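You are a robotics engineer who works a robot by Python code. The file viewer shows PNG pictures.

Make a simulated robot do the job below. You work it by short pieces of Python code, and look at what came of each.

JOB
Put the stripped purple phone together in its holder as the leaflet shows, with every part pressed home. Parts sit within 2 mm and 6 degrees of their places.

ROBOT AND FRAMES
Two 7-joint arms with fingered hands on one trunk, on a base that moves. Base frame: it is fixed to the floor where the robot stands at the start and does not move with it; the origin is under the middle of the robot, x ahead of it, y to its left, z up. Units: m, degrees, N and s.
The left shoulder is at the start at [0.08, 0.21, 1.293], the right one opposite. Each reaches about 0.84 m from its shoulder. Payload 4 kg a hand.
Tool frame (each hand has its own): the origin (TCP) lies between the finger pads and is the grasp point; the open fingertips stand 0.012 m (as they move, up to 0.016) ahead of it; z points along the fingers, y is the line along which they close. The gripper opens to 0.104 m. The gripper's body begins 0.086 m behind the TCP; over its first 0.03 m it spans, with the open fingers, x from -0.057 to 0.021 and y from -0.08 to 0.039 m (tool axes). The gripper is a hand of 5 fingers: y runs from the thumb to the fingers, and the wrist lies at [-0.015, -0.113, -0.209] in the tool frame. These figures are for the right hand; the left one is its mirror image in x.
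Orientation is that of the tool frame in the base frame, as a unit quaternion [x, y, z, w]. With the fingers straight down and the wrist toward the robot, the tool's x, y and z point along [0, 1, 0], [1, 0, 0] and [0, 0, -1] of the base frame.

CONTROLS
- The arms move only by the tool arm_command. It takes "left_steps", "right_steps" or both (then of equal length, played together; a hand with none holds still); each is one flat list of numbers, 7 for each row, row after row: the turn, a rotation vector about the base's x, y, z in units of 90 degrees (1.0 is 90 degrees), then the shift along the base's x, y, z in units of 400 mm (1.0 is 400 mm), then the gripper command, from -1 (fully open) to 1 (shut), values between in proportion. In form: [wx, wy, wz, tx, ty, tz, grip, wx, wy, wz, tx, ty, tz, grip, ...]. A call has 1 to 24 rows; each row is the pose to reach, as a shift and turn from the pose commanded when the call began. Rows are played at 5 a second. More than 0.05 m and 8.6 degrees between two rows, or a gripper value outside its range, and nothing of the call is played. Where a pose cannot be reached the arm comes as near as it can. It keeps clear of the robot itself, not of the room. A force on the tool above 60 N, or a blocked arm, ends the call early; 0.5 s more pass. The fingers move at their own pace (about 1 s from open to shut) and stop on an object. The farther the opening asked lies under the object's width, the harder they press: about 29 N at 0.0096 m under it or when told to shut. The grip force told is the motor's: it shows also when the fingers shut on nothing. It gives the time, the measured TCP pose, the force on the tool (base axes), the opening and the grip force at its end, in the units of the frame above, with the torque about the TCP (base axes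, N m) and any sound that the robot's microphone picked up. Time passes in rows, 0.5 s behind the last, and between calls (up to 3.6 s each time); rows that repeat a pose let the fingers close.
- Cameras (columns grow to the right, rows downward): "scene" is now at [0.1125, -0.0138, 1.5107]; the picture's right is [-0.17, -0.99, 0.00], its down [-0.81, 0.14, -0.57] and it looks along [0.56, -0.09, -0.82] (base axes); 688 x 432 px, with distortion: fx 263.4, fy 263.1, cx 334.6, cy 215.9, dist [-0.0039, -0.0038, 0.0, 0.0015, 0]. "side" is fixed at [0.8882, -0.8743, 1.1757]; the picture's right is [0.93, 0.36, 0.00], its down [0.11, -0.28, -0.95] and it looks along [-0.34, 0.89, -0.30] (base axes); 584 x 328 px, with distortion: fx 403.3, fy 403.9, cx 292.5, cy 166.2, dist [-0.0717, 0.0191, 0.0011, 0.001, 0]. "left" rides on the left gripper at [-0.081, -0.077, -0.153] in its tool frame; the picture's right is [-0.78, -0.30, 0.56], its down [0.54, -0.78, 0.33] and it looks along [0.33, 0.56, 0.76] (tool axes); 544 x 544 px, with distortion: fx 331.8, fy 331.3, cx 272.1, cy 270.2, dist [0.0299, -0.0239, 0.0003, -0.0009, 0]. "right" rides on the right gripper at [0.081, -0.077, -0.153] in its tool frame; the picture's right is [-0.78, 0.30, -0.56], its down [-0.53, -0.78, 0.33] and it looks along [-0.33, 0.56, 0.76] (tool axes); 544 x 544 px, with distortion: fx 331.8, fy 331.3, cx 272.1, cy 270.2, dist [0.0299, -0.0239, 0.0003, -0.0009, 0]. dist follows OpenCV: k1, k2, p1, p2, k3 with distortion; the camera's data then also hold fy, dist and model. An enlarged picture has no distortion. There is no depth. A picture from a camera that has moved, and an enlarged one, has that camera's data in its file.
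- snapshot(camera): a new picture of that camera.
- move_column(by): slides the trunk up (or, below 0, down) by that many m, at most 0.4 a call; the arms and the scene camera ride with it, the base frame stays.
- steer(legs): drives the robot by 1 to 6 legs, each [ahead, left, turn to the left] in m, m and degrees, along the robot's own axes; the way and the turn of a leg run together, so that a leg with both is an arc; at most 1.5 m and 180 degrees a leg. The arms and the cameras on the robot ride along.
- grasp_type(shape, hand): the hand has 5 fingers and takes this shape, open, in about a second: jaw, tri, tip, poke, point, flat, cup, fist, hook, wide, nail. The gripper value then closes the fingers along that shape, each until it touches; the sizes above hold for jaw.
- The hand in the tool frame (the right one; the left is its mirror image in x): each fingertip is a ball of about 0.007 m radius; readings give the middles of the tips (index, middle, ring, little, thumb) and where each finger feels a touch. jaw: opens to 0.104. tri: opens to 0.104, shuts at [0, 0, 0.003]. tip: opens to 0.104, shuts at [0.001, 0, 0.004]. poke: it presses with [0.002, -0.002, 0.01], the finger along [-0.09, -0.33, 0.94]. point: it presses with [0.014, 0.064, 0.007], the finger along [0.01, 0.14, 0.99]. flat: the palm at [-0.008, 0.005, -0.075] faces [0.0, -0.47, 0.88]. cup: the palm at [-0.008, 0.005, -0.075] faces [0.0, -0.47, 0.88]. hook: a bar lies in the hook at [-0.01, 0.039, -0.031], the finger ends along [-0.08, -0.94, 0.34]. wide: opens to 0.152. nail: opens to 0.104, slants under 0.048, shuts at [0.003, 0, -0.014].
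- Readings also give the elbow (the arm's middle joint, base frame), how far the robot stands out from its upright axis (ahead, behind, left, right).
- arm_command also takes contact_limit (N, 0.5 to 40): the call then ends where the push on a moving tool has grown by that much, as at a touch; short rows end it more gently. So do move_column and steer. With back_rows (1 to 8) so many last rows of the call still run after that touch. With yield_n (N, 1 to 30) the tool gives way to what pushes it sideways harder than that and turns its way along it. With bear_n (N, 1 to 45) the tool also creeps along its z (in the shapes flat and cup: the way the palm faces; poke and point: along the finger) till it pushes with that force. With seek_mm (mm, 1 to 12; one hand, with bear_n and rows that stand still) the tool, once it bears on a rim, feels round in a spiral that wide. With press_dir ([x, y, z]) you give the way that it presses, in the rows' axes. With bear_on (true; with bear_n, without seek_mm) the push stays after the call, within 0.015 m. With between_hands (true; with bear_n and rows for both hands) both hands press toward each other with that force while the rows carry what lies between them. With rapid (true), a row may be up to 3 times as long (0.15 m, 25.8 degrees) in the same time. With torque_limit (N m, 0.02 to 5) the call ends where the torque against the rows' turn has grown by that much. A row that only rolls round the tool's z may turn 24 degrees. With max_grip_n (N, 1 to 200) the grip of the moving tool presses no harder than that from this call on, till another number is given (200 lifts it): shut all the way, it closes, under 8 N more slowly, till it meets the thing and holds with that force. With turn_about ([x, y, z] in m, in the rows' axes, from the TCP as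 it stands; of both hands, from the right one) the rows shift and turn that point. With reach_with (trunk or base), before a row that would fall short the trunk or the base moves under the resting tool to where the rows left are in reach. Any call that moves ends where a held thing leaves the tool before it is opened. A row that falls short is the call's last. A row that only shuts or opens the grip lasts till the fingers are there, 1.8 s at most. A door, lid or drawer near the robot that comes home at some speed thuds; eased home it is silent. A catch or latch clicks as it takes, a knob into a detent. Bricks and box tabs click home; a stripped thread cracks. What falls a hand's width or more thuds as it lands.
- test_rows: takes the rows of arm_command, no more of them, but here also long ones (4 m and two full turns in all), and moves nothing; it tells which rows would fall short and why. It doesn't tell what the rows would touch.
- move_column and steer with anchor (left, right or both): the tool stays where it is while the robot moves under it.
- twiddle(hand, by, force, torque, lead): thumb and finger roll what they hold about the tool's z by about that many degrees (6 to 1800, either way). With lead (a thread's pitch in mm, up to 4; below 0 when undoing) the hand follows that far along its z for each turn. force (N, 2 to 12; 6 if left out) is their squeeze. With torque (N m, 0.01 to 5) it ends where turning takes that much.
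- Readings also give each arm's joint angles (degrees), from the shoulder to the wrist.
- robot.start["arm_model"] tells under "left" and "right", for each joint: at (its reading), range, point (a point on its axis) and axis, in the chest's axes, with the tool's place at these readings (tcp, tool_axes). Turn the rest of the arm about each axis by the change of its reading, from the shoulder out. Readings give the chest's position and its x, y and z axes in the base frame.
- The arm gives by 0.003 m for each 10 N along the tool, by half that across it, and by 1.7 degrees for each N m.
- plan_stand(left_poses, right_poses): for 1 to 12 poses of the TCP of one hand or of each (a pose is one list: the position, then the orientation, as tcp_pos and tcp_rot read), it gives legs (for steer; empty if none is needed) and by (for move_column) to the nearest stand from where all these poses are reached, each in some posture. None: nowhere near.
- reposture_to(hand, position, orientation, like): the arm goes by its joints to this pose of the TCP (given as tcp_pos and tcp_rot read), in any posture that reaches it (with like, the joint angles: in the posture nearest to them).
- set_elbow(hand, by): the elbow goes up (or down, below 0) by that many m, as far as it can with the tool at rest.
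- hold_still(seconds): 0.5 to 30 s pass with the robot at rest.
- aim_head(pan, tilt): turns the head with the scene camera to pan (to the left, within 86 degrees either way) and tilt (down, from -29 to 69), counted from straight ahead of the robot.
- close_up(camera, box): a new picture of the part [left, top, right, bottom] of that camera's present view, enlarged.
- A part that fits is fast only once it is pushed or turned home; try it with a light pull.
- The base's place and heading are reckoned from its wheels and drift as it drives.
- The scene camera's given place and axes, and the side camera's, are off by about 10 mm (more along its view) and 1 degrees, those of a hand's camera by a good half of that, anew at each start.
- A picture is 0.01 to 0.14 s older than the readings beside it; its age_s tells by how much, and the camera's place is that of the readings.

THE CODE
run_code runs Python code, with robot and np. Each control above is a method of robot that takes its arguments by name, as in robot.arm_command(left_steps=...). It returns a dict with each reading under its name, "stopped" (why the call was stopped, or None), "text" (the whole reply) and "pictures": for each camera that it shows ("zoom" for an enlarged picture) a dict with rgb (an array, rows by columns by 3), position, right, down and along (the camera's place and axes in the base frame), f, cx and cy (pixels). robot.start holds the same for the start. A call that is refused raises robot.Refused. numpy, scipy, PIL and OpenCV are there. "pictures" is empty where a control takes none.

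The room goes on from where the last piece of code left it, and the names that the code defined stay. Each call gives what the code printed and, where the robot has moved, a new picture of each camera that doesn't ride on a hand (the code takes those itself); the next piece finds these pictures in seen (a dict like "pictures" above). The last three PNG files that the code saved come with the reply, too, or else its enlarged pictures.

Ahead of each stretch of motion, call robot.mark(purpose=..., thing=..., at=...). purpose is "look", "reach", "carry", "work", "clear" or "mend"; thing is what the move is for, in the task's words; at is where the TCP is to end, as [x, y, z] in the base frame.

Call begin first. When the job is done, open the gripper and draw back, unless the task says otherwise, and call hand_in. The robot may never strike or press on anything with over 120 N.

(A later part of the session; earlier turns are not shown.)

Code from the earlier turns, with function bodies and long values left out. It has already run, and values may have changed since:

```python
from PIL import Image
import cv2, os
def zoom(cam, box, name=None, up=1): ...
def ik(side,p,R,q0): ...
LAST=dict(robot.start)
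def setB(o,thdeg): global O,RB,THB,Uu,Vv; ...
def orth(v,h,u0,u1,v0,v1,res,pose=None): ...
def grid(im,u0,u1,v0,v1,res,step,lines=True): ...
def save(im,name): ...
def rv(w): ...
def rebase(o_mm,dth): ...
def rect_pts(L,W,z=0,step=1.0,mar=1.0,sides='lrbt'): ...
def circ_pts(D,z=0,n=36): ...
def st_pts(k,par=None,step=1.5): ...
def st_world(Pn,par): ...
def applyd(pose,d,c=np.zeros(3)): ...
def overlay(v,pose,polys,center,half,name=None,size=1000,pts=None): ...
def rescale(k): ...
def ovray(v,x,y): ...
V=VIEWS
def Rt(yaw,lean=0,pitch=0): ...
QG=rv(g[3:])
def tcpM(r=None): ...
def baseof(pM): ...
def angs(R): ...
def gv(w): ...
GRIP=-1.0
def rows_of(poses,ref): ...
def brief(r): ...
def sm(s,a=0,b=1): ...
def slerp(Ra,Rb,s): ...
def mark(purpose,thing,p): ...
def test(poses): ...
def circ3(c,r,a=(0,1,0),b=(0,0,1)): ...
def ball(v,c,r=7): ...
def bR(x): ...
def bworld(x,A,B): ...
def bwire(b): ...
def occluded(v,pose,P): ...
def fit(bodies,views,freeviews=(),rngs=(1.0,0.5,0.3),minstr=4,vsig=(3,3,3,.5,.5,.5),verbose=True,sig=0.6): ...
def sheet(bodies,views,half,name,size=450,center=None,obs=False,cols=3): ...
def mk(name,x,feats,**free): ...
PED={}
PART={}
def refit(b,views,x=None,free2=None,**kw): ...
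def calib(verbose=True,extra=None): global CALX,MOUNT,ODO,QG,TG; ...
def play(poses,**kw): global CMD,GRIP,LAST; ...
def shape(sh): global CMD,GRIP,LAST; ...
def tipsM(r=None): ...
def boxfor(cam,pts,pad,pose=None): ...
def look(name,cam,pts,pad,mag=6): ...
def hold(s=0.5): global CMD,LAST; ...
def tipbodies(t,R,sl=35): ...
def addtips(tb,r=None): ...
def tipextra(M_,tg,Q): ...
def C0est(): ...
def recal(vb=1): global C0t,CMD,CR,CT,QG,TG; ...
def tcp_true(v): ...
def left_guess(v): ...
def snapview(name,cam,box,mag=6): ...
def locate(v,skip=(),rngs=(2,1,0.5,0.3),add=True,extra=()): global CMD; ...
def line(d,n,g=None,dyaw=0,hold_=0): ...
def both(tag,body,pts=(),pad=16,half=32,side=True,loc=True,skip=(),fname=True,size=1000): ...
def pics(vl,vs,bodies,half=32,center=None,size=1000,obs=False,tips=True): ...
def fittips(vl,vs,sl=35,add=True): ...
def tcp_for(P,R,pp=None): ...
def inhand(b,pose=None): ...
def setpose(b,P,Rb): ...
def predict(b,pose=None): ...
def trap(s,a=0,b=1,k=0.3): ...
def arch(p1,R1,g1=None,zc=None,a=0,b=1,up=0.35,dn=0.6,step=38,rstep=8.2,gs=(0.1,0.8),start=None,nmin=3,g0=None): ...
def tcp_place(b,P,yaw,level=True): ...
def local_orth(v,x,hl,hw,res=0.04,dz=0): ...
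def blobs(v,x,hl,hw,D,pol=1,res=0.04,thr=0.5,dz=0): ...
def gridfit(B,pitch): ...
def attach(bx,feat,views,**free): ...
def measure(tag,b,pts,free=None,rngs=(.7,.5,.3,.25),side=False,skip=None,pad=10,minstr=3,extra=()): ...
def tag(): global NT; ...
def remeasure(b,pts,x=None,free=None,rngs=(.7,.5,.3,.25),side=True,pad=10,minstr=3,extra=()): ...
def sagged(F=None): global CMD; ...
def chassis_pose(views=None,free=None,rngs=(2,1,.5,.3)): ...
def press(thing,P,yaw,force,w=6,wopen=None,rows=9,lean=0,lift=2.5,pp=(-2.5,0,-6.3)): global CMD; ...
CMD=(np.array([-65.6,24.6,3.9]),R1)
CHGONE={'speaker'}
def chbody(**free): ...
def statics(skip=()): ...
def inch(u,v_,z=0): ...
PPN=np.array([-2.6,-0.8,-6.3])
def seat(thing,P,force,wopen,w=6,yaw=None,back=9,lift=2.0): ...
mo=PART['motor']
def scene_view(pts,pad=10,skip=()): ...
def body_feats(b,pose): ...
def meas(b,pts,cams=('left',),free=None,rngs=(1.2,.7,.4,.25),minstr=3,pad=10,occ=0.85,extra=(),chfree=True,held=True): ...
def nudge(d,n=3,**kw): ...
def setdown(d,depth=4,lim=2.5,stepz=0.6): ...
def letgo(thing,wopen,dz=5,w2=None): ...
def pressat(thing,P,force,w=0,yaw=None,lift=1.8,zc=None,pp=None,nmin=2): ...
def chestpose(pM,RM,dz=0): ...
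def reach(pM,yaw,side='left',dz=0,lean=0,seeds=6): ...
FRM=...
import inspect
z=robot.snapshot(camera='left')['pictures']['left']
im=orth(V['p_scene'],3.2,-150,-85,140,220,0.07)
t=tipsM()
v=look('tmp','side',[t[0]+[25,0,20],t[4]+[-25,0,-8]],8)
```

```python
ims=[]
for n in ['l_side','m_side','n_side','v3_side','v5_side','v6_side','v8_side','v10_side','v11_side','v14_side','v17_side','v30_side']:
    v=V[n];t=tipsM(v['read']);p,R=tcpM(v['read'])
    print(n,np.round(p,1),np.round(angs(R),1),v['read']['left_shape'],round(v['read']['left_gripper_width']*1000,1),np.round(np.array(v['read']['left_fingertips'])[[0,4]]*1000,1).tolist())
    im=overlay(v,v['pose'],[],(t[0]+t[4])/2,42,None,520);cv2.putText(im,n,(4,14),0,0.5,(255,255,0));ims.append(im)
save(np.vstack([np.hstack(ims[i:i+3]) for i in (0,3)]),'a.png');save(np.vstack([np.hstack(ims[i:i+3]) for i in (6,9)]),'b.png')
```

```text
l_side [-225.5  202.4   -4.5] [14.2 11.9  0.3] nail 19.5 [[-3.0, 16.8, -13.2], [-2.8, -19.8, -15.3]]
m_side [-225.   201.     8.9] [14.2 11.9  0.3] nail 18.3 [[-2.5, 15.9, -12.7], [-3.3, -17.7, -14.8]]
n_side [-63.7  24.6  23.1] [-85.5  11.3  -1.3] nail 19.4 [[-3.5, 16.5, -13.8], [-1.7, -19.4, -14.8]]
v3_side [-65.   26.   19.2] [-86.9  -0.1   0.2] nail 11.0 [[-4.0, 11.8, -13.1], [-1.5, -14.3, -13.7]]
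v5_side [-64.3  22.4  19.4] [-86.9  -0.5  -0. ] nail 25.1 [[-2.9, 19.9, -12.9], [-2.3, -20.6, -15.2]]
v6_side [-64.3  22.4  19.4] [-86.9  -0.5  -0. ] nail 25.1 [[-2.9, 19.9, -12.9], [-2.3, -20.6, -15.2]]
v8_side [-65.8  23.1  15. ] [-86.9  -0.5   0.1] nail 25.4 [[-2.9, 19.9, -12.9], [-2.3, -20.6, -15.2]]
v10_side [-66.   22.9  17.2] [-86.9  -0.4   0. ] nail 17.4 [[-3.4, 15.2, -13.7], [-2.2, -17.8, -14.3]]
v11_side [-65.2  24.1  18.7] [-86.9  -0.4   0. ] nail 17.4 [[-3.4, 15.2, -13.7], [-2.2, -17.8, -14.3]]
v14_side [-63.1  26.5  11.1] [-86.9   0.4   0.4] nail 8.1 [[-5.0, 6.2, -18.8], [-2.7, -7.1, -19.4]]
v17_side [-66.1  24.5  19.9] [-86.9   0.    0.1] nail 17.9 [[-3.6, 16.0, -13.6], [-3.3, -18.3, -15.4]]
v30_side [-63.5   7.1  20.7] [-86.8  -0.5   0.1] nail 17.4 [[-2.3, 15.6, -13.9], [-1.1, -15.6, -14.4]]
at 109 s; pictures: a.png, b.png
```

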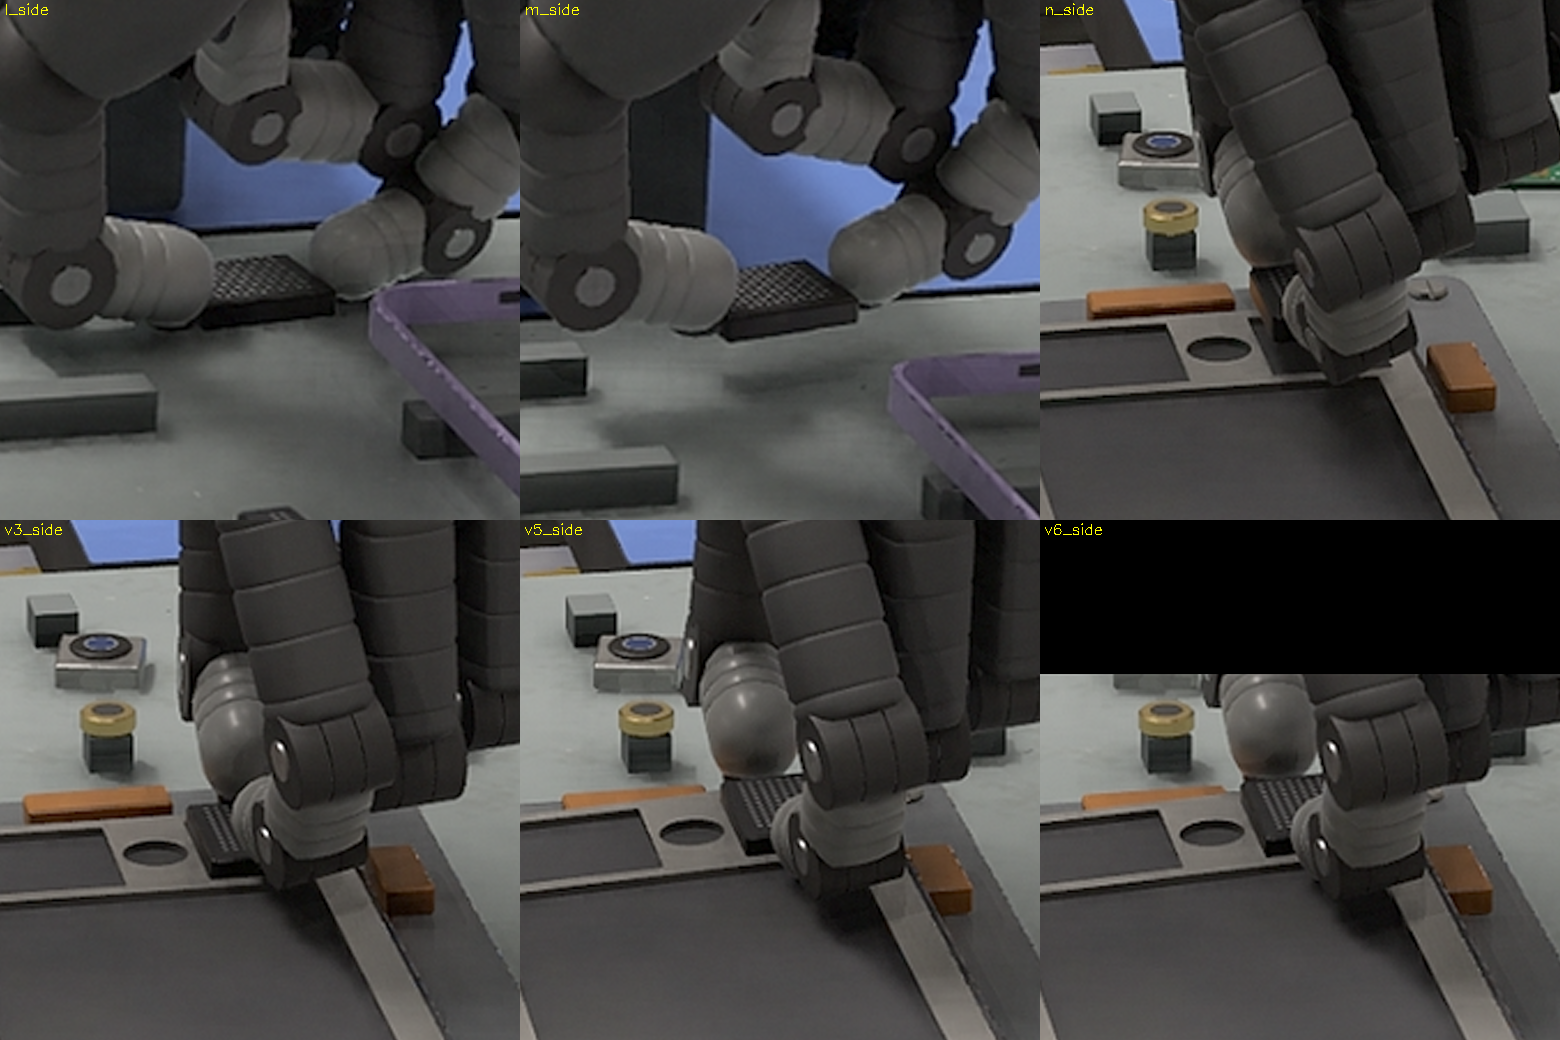

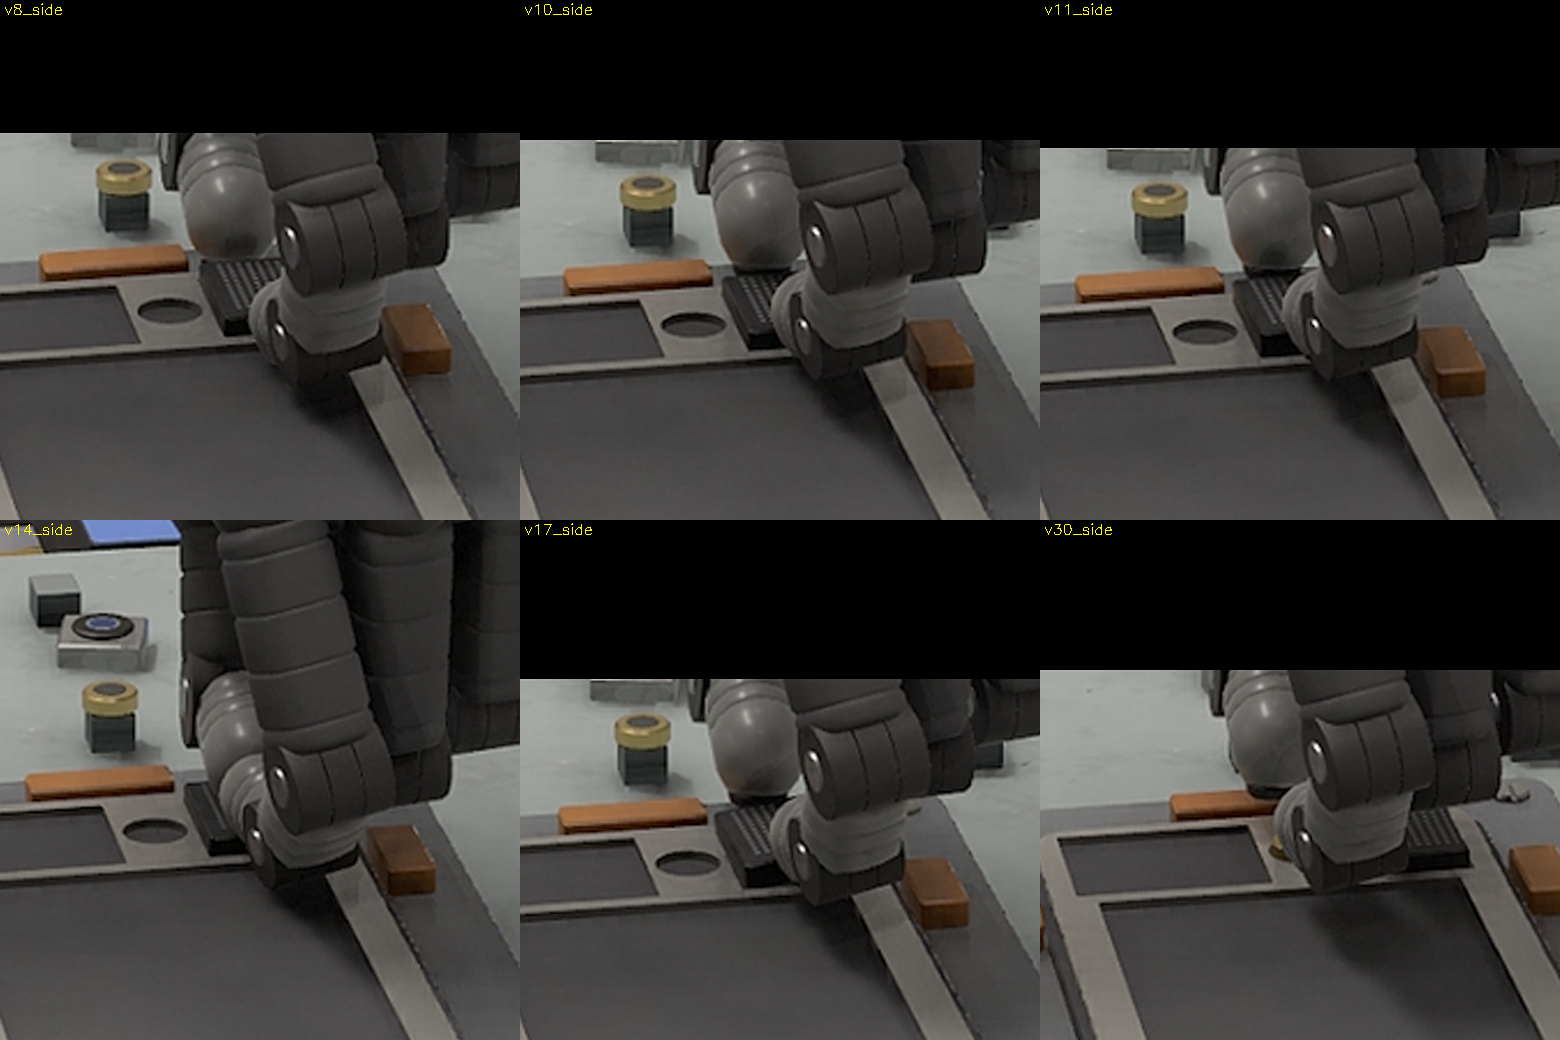

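```python
XOB={'frameN':(-112,212,0,165,3,4,13.5),'frameF':(-112,288,0,165,3,4,13.5),'frameL':(-193,250,0,3,79,4,13.5),'frameR':(-31,250,0,3,79,4,13.5),
 'barL':(-158,250,0,8,92,0,6),'barR':(-68,250,0,8,92,0,6),'plate':(0,0,0,199,107,0,17.9),'chassis':(0,0,0,163,75,0,21.8),
 's1':(-50,43,0,18,8,0,22.35),'s2':(50,43,0,18,8,0,22.35),'s3':(-50,-43,0,18,8,0,22.35),'s4':(50,-43,0,18,8,0,22.35),'s5':(-87,0,0,8,24,0,22.35),'s6':(87,0,0,8,24,0,22.35),
 'speakerP':(-65.4,22.5,0,24,19,0,25),'motorP':(-65.4,6,0,10,10,0,24),
 'cam1':(-201,18.8,-12,16,16,0,6),'cam2':(-222,-42,0,12,12,0,13),'front':(-157,-42,0,9,9,0,13),'cam3':(223,13,0,10,10,0,13),'battery':(152,35,-80,82,58,0,12),
 'covB':(83,150,0,32,50,0,11.6),'covS':(140,150,0,25,35,0,11.6),'glass':(205,150,0,46,22,0,9.5),'back':(138,236,-6,160,73,0,10),'printer':(-332,151,0,120,107,0,71),'leaflet':(-15,310,0,420,20,0,300),
 'cabO':(-67,93,-3.5,103,12,0,2.5),'cabB':(175,-46,-6,103,8,0,2.5),'restM':(-157,13,0,7,7,0,8)}
def obstacles(skip=()):
    O_={}
    for k,b in list(PED.items())+[(k,b) for k,b in PART.items() if not b.get('gone')]:
        x=b['x'];O_[k]=(x[0],x[1],x[3],x[6],x[7],-0.3,x[2])
    O_.update({k:o for k,o in XOB.items() if k not in O_});return {k:o for k,o in O_.items() if k not in skip}
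def handballs(w):
    h=min(w,104)/2;S_=[]
    def seg(n,a,b,r0,r1,k=7):
        for s in np.linspace(0,1,k): S_.append((n,np.array(a)*(1-s)+np.array(b)*s,r0*(1-s)+r1*s))
    seg('thumb',(-2.5,-h-9,-14.7),(-2.5,-h-29,-16.3),8,8);seg('thumb2',(-2.5,-h-29,-16.3),(0,-h-28,-60),8,10)
    seg('idx',(-3,h+6.3,-13.3),(-2,h+22,-18.5),7,6.5);seg('idx2',(-2,h+22,-18.5),(-1,h+38,-35),6.5,7.5);seg('idx3',(-1,h+38,-35),(0,h+28,-80),7.5,8)
    for x_ in (12,28,44): seg('curl',(x_,-5,-56),(x_,42,-52),8,8,5)
    for x_ in (-15,15,50): seg('body',(x_,-75,-100),(x_,35,-100),12,12,6)
    return [s[0] for s in S_],np.array([s[1] for s in S_]),np.array([s[2] for s in S_])
def clear(poses,skip=(),top=4,sub=3,start=True,held=None):
    O_=obstacles(skip);res={};L=([(CMD[0],CMD[1],GRIP)] if start else [])+list(poses);Q=[(0,L[0])]
    for i in range(len(L)-1):
        for s in np.arange(1,sub+1)/sub: Q.append((i+s,(L[i][0]*(1-s)+L[i+1][0]*s,slerp(L[i][1],L[i+1][1],s),L[i][2]*(1-s)+L[i+1][2]*s)))
    for i,(p,R_,g_) in Q:
        w=(1-g_)*52
        if held is not None: w=max(w,held.get('wgrip',10))
        nm,C,r_=handballs(w)
        if held is not None:
            x=np.array(held['x']);A=np.array([[a,b_,-1] for a in np.linspace(-.5,.5,5) for b_ in np.linspace(-.5,.5,5)])*x[6:9]
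            C=np.vstack([C,held['hold'][0]+A@held['hold'][1].T]);r_=np.r_[r_,np.zeros(len(A))];nm=nm+['part']*len(A)
        C=p+C@R_.T
        for k,(u,v_,yw,L_,W_,z0,z1) in O_.items():
            q=(C-[u,v_,(z0+z1)/2])@rv([0,0,yw]);e=abs(q)-[L_/2,W_/2,(z1-z0)/2];d=np.linalg.norm(np.maximum(e,0),axis=1)+np.minimum(e.max(1),0)-r_
            j=d.argmin()
            if k not in res or d[j]<res[k][0]: res[k]=(d[j],nm[j],i)
    print('  clear:',', '.join('%s %.1f(%s@%.1f)'%(k,*x) for k,x in sorted(res.items(),key=lambda a:a[1][0])[:top]),' n=%d'%len(poses))
b=PART['ear'];x=b['x']
for yw in (7,-10,-20,-40,-45,-50,-55,-62):
    R1=Rt(yw);w=(15.8*abs(np.sin(np.radians(yw-7.2)))+8.8*abs(np.cos(np.radians(yw-7.2))))+6
    print(yw,round(w,1),end='');clear([(tcp_for([x[0],x[1],-0.3],R1,PPN),R1,gv(w))],skip=['ear'],start=False)
R1=Rt(-49);pt=tcp_for([x[0],x[1],7.5],R1,PPN);ps=arch(pt,R1,gv(25),zc=38,a=0.12,b=0.9,up=0.3,dn=0.5,nmin=9,gs=(.15,.7));clear(ps,top=8);test(ps)
print(reach([72.75,-20,17],34))
```

```text
7 14.9  clear: frameN -3.0(idx2@0.0), pD 1.1(thumb@0.0), pC 5.0(thumb@0.0), barL 22.4(idx@0.0)  n=1
-10 19.1  clear: frameN -4.8(idx2@0.0), pC 10.2(thumb@0.0), pD 11.4(thumb@0.0), cabO 29.3(thumb@0.0)  n=1
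-20 21.0  clear: frameN -4.4(idx2@0.0), pC 11.1(idx@0.0), pD 17.3(thumb@0.0), pB 29.0(thumb@0.0)  n=1
-40 23.6  clear: frameN -0.6(idx2@0.0), pC 7.7(idx@0.0), pB 16.6(thumb@0.0), barR 19.9(idx2@0.0)  n=1
-45 23.9  clear: frameN 1.2(idx2@0.0), pC 6.7(idx@0.0), pB 14.0(thumb@0.0), barR 17.5(idx2@0.0)  n=1
-50 24.0  clear: frameN 3.1(idx2@0.0), pC 5.5(idx@0.0), pB 11.6(thumb@0.0), barR 15.4(idx2@0.0)  n=1
-55 24.1  clear: pC 4.2(idx@0.0), frameN 5.5(idx2@0.0), pB 9.5(thumb@0.0), barR 14.0(idx2@0.0)  n=1
-62 23.9  clear: pC 2.1(idx@0.0), pB 7.1(thumb@0.0), frameN 9.4(idx2@0.0), barR 13.5(idx2@0.0)  n=1
  clear: motorP -2.1(idx@0.0), chassis -0.8(idx@0.0), s5 0.1(thumb@0.0), speakerP 0.7(thumb@0.0), plate 3.1(idx@0.0), pC 7.1(idx@9.0), frameN 7.2(idx2@9.0), ear 8.5(idx@9.0)  n=9
every row is in reach
left fingertips at the last pose, as now bent (base frame): [[0.668, 0.029, 0.817], [0.664, 0.044, 0.859], [0.665, 0.061, 0.865], [0.669, 0.072, 0.871], [0.657, 0.034, 0.818]]
(array([ 49., -26., -79.,  92., -61., -73.,  71.]), np.float64(0.0), 40)
at 109 s; pictures: scene, side
```

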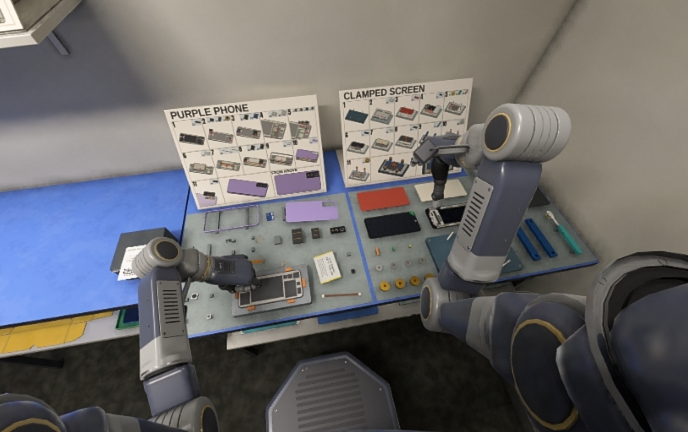

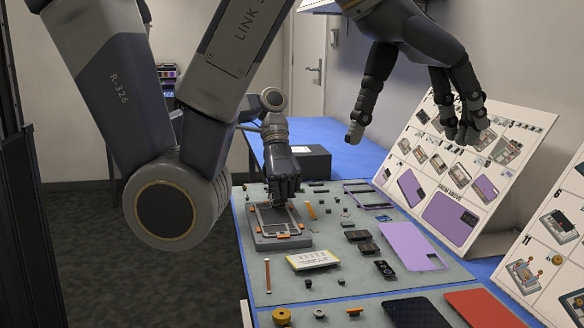

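```python
def gohover(thing,P,yaw,w,zc,purpose='reach',end=None,pp=None,skip=(),dry=False,R1=None,**kw):
    R1=Rt(yaw) if R1 is None else R1;pp=PPN if pp is None else pp;pt=tcp_for(P,R1,pp)
    k=dict(a=0.12,b=0.9,up=0.3,dn=0.5,nmin=8,gs=(.15,.7));k.update(kw)
    ps_=arch(pt,R1,gv(w),zc=zc,**k);clear(ps_[1:],skip=skip,start=False,top=5)
    if dry: test(ps_);return ps_
    mark(purpose,thing,pt if end is None else tcp_for(end,R1,pp));return play(ps_)
b=PART['ear'];x=b['x']
gohover('earpiece',[x[0],x[1],7.5],-54,25,38,end=[x[0],x[1],-0.3],nmin=9)
def lookat(b,pts=(),pad=14,skip=(),free=None,rngs=(1.2,.7,.4,.25),old=True,cams=('left',),minstr=3):
    t=tipsM();c=np.array(b['x'][:3]);tg=tag()
    vl=look(tg+'_left','left',[t[0],t[4],c]+list(pts),pad);vs=[vl]
    if 'side' in cams: vs.append(look(tg+'_side','side',[t[0]+[0,0,10],t[4]+[0,0,10],c],pad+8))
    locate(vl,skip=skip)
    for v in vs: v['occ']=vl['occ']
    b['free']=free or dict(u=1,v=1,yaw=3)
    fit([b],vs,rngs=rngs,minstr=minstr);return vs
pts=[PED[k]['x'][:3] for k in ('pC','pD','pE','pF','pB')]+[[-20,90,0]]
vs=lookat(b,pts)
pics(vs[0],None,[b,PED['pC']],half=30)
```

```text
clear: pC 5.9(idx@7.0), ear 8.5(idx@7.0), frameN 9.2(idx2@7.0), pB 12.5(thumb@7.0), speakerP 15.6(idx@0.0)  n=8
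t=111.5 stop: None | tcp [-121.84  178.34    2.3 ] ang [-53.97   0.08  -0.04] F [ 0.1  0.7 -0.4] w 24.5 gf 0.1 idx [ -1.7  18.6 -14.2] th [ -2.4 -20.  -15.1]
   > left joints allow a turn about the tool's z of: [60.0, -180.0]
    err [0.44 1.29 1.1 ] [0.04 0.08 0.03]
view v32_left [-0.46 -1.04 -0.27  0.12  0.15  0.13] sd [0.06 0.06 0.03 0.02 0.02 0.01] inl 408/548 med 0.51
   true tcp [-122.09  178.67    1.57] [-53.86   0.28   0.02]  read-true [ 0.25 -0.33  0.73] [-0.11 -0.21 -0.06]
ear      [-121.41  174.44    3.19  -82.72    0.      0.      8.77   15.82    3.26] sd [0.02 0.02 0.24] v32_left:31/0.14
at 112 s; pictures: scene, side, b.png
```

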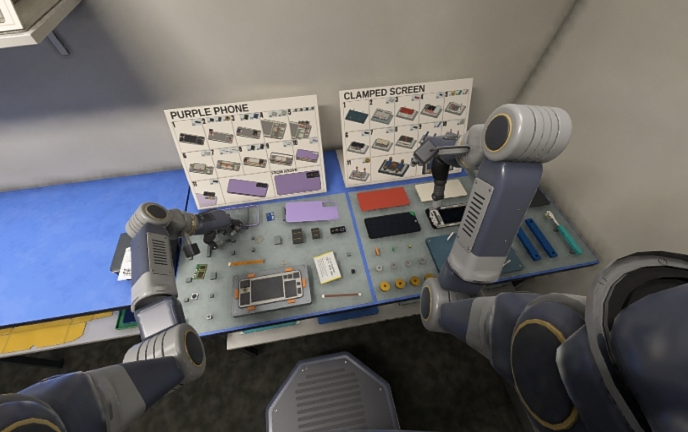

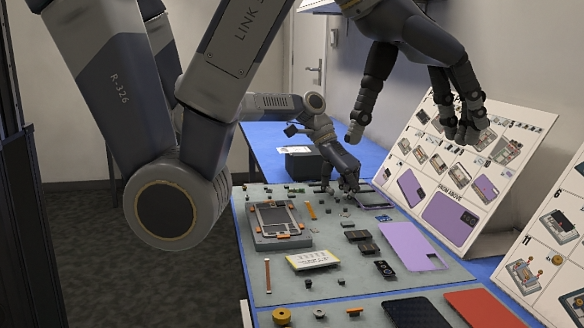

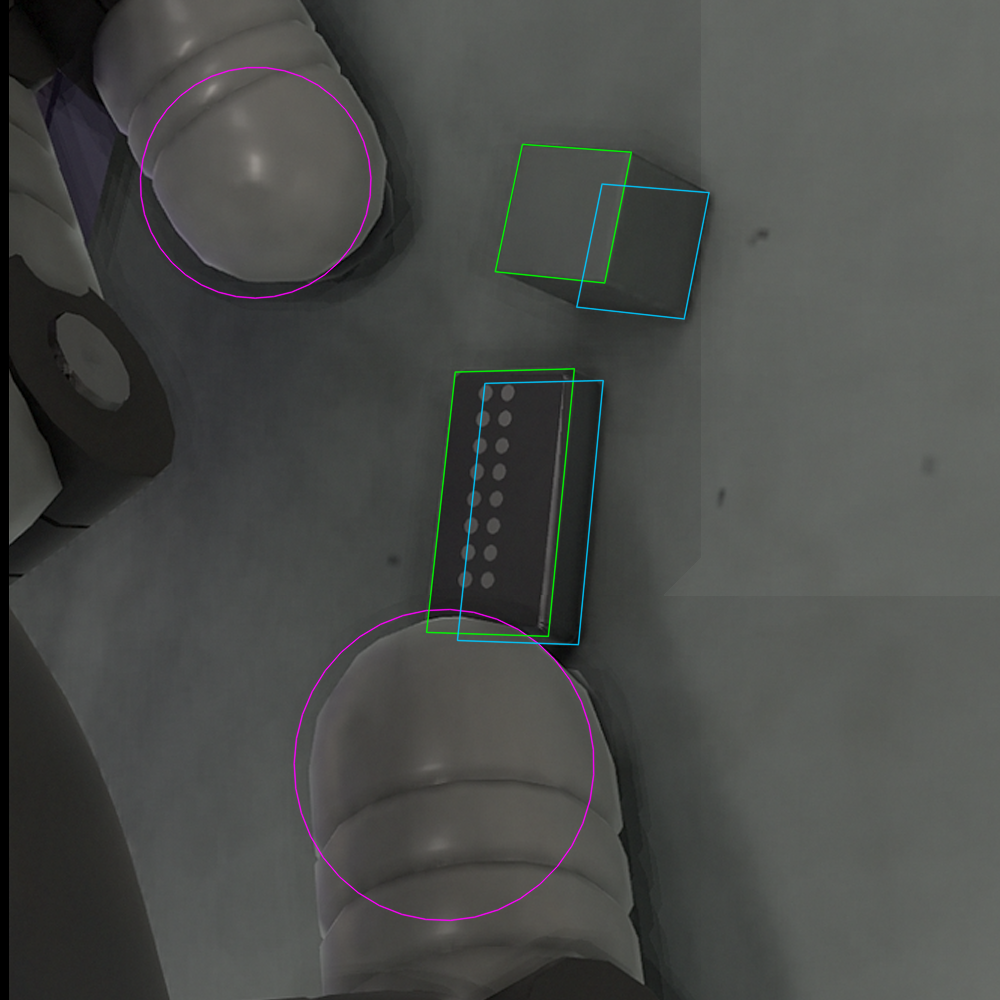

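```python
bl=blobs(vs[0],b['x'],3.6,7.6,0.9);print(np.round(bl,2))
def descend(P,yaw,w=None,lim=2.5,over=2.0,pp=None,R1=None,step=2.0):
    """correct sideways first, then down to P (nail bottoms) or to a touch"""
    p0,R_=CMD;R1=Rt(yaw) if R1 is None else R1;pt=tcp_for(P,R1,PPN if pp is None else pp);g_=GRIP if w is None else gv(w);d=pt-p0;print('  cmd',np.round(d,2))
    n=max(3,int(np.ceil((-d[2]+over)/step)));ps_=[]
    for i in range(1,n+1):
        e=min(1,i/2);ps_.append((p0+np.r_[d[:2]*e,(d[2]-over)*i/n],slerp(R_,R1,e),g_))
    return play(ps_,contact_limit=lim)
x=b['x'];descend([x[0],x[1],-0.3],-54)
vs=lookat(b,pts);pics(vs[0],None,[b,PED['pC']],half=25)
```

```text
[[-1.92  6.56]
 [-0.28  6.56]
 [-1.96  4.96]
 [-0.28  4.96]
 [-1.96  3.32]
 [-0.28  3.32]
 [-1.96  1.72]
 [-0.28  1.72]
 [-1.96  0.08]
 [-0.28  0.08]
 [-1.96 -1.52]
 [-0.28 -1.52]
 [-2.   -3.12]
 [-0.32 -3.12]
 [-2.   -4.76]
 [-0.32 -4.76]
 [-3.6  -7.56]
 [-1.56 -7.56]]
  cmd [-0.2  -1.65 -8.17]
t=113.4 stop: stopped in row 6 (left hand): the force on the tool changed by as much as was asked; the commanded pose now lies on the row's line, as far along as the tool got | tcp [-121.81  174.96   -7.5 ] ang [-53.97  -0.34   0.36] F [-0.1 -0.5  0.3] w 25.7 gf 0.0 idx [ -2.3  20.2 -14. ] th [ -3.1 -20.9 -15.2]
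   > left joints allow a turn about the tool's z of: [60.0, -180.0]
   > stopped in row 6 (left hand): the force on the tool changed by as much as was asked; the commanded pose now lies on the row's line, as far along as the tool got
    err [ 0.48 -2.06  1.1 ] [-0.06 -0.5   0.03]
view v33_left [0.47 0.54 0.49 0.15 0.17 0.07] sd [0.05 0.06 0.04 0.02 0.02 0.01] inl 370/506 med 0.52
   true tcp [-122.17  175.95   -6.45] [-53.86  -0.09   0.33]  read-true [ 0.36 -0.99 -1.06] [-0.11 -0.25  0.04]
ear      [-121.42  174.47    3.19  -82.68    0.      0.      8.77   15.82    3.26] sd [0.02 0.02 0.21] v33_left:34/0.19
at 113 s; pictures: scene, side, b.png
```

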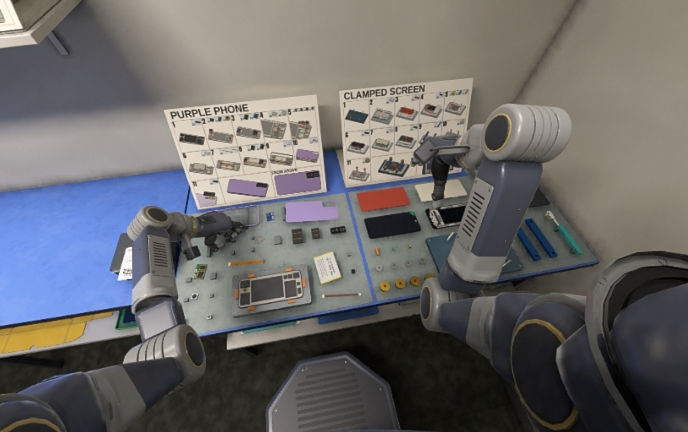

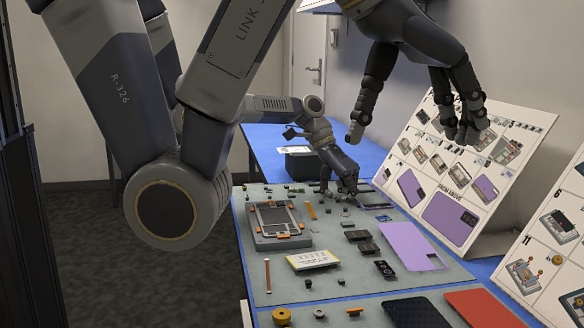

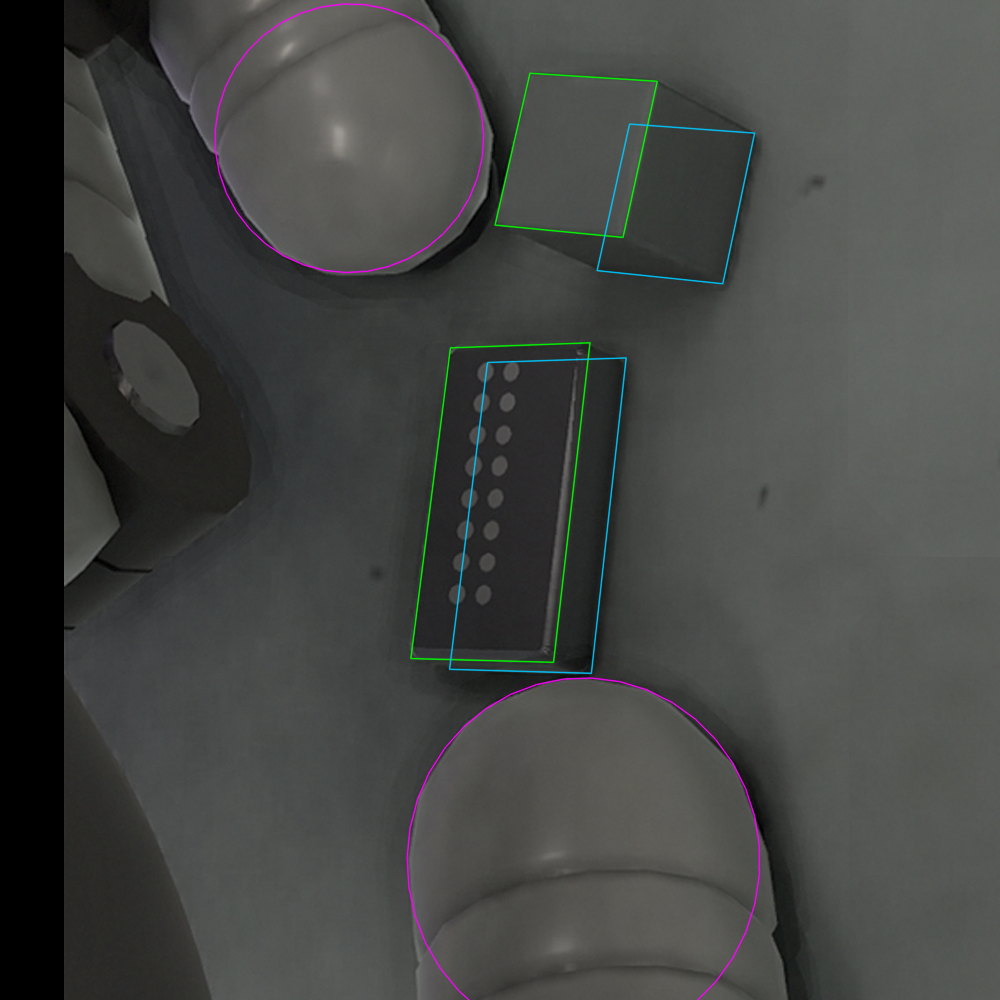

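```python
b['feats']=[('sil',{'pol':-1}),('dots',dict(D=0.9,c=[[a,6.56-1.617*i,0] for a in(-1.96,-0.29) for i in range(8)],pol=1))]
def shut(n=2,grip=5,bear=2.5,d=(0,0,0)):
    p0,R_=CMD;kw=dict(max_grip_n=grip)
    if bear: kw['bear_n']=bear
    return play([(p0+np.array(d,float),R_,1.0)]*n,**kw)
shut()
vs=lookat(b,pts,free=dict(u=2,v=2,yaw=10,z=.5,rx=2,ry=2),rngs=(2,1.2,.7,.4,.25));inhand(b);pics(vs[0],None,[b,PED['pC']],half=25)
```

```text
t=114.9 stop: None | tcp [-122.12  174.68   -7.6 ] ang [-53.88  -0.16   0.49] F [ 0.2 -0.6  3.7] w 13.3 gf 5.3 idx [ -3.3  13.  -13.6] th [ -2.5 -15.3 -14.8]
   > left_mean force: [-0.65, -0.53, 3.23]
   > left_touch: [[-0.0025, 0.0089, -0.0109], -, -, -, [-0.0011, -0.0097, -0.0086]]
   > left joints allow a turn about the tool's z of: [50.0, -180.0]
    err [ 0.05 -1.27 -1.16] [ 0.05 -0.17 -0.02]
view v34_left [0.56 0.49 0.53 0.13 0.21 0.03] sd [0.06 0.06 0.04 0.03 0.02 0.01] inl 354/479 med 0.49
   true tcp [-122.4   175.57   -6.55] [-53.85   0.01   0.36]  read-true [ 0.28 -0.89 -1.05] [-0.02 -0.17  0.13]
ear      [-122.03  173.94    3.31  -85.22   -0.58   -0.83    8.77   15.82    3.26] sd [0.04 0.25 0.48 0.32 0.64 0.41] v34_left:99/0.15
   in hand [-1.53 -0.6  -9.87]
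at 115 s; pictures: scene, side, b.png
```

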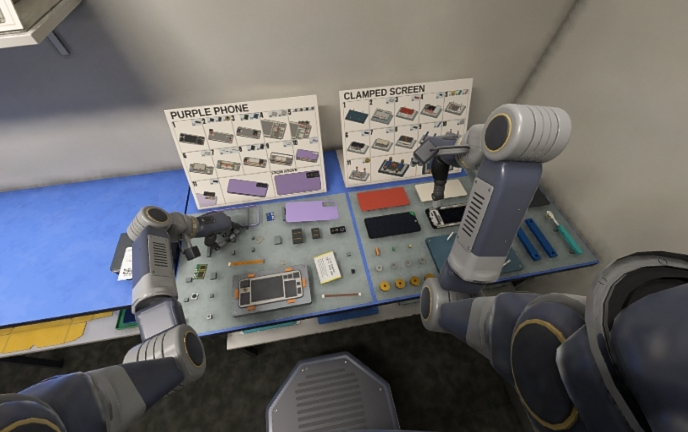

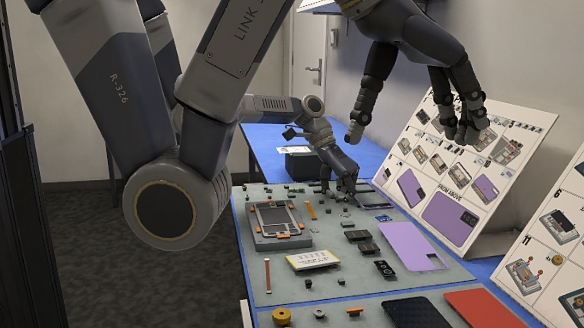

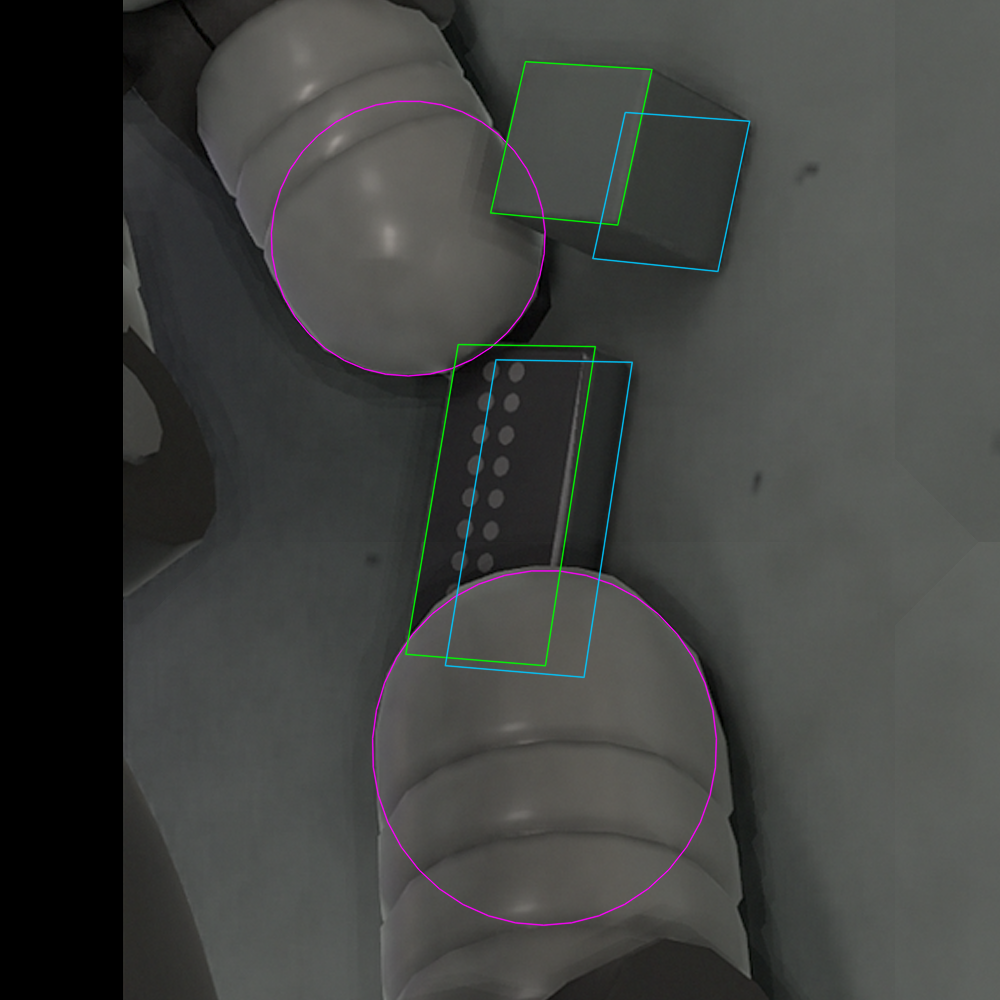

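```python
mark('carry','earpiece',tcp_for(inch(72.75,-19.96,22.5),Rt(31),PPN))
sagged();p0,R_=CMD
play([(p0+[0,0,z_],R_,1.0) for z_ in (2,6,11,15)])
predict(b)
vs=lookat(b,pts,skip=['ear'],free=dict(u=2,v=2,yaw=10,z=1,rx=4,ry=4),rngs=(2,1.2,.7,.4,.25),cams=('left','side'));inhand(b);pics(vs[0],vs[1],[b],half=25)
```

```text
t=116.2 stop: stopped in row 4 (left hand): the held thing left the tool; the commanded pose is now the measured one | tcp [-122.43  175.12    0.7 ] ang [-53.97  -0.34   0.36] F [ 0.2  1.  -0.7] w 5.5 gf 3.9 idx [ -3.8   7.1 -14.2] th [ -3.2 -11.9 -16.1]
   > left joints allow a turn about the tool's z of: [60.0, -180.0]
   > stopped in row 4 (left hand): the held thing left the tool; the commanded pose is now the measured one
    err [ 0.   -0.54 -6.64] [-0.29 -0.21 -0.12]
view v35_left [ 0.47  0.68 -0.86  0.14  0.07  0.16] sd [0.06 0.07 0.04 0.03 0.02 0.01] inl 325/458 med 0.42
   true tcp [-122.52  176.43   -0.02] [-53.89  -0.11   0.37]  read-true [ 0.1  -1.31  0.72] [-0.08 -0.23 -0.  ]
ear      [-122.18  175.53   10.28 -102.75   -4.29    2.19    8.77   15.82    3.26] sd [0.85 0.61 3.2  0.49 3.54 3.13] v35_left:4/0.40 v35_side:8/0.17
   in hand [ -0.95  -0.19 -10.3 ]
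at 116 s; pictures: scene, side, a.png, b.png
```

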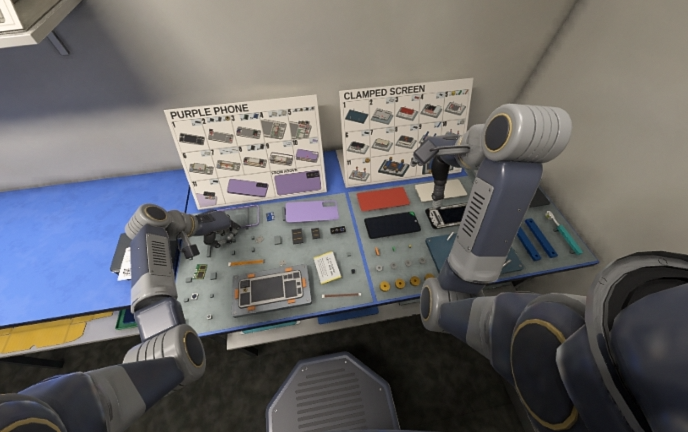

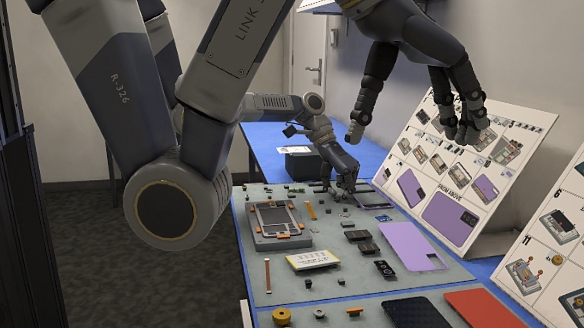

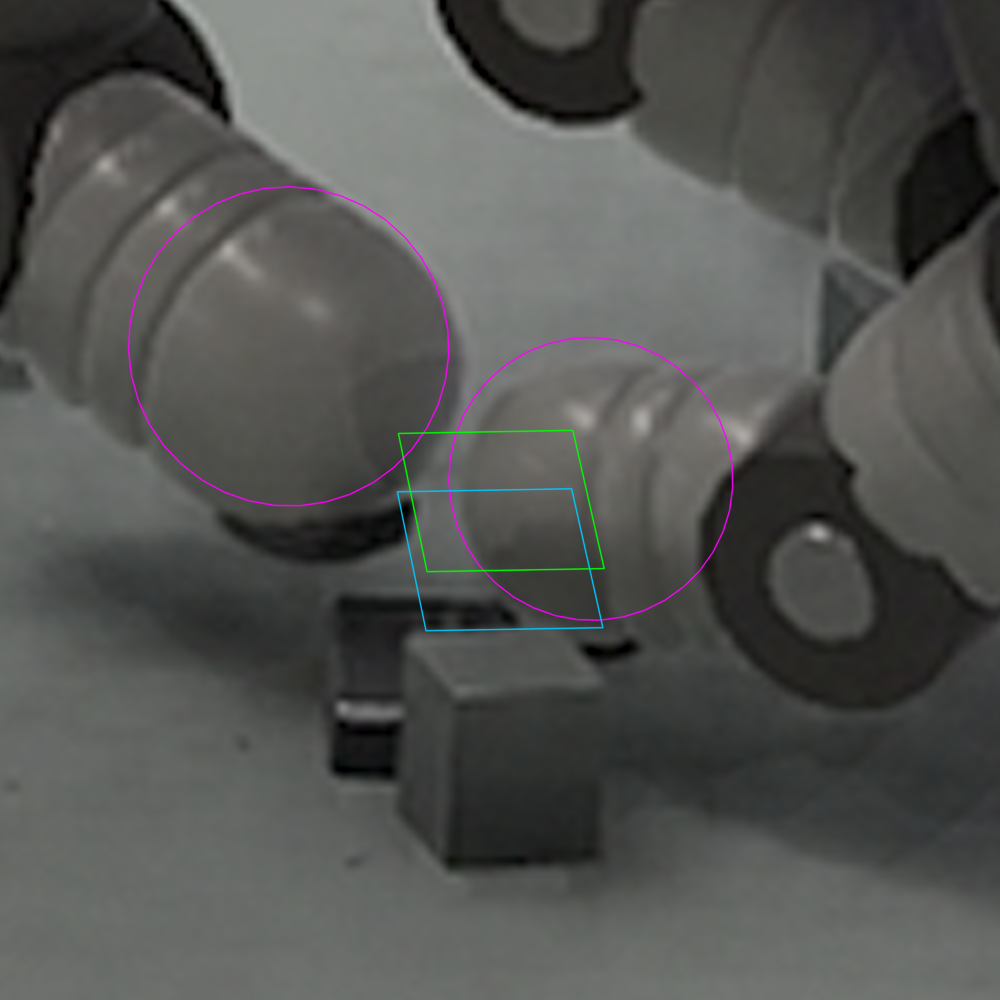

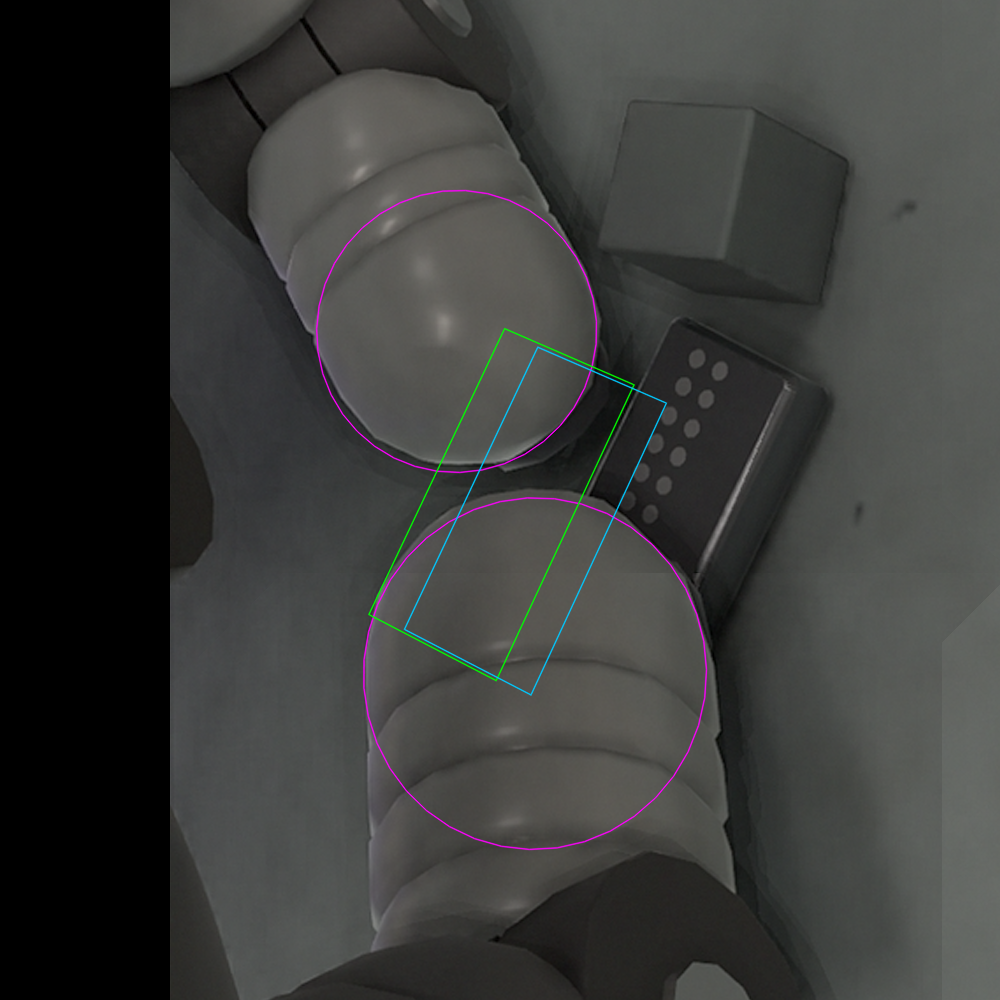

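```python
vl=vs[0]
im=orth(vl,3.2,-140,-100,155,195,0.04);save(grid(im,-140,-100,155,195,0.04,5,False),'a.png')
b['x'][:6]=[-120.5,171.5,3.2,-103,0,0]
v2=scene_view([[-125,172,3],[-105,170,9],[-175,150,6],[-50,130,9]],20,skip=['ear'])
b['free']=dict(u=3,v=3,yaw=8);ft=b['feats'];b['feats']=ft[:1];fit([b],[vl],rngs=(3,2,1),minstr=3);b['feats']=ft
fit([b],[vl],rngs=(.7,.4,.25),minstr=3)
pics(vl,None,[b,PED['pC']],half=25)
```

```text
view v36_scene [-2.45 -0.68  0.34 -0.06 -0.08 -0.11] sd [0.31 0.22 0.24 0.02 0.02 0.01] inl 1202/1215 med 0.13
ear      [-119.52  170.59    3.2  -107.1     0.      0.      8.77   15.82    3.26] sd [0.02 0.03 0.38] v35_left:23/0.25
ear      [-119.57  170.67    3.2  -107.19    0.      0.      8.77   15.82    3.26] sd [0.01 0.02 0.23] v35_left:89/0.27
at 116 s; pictures: a.png, b.png
```

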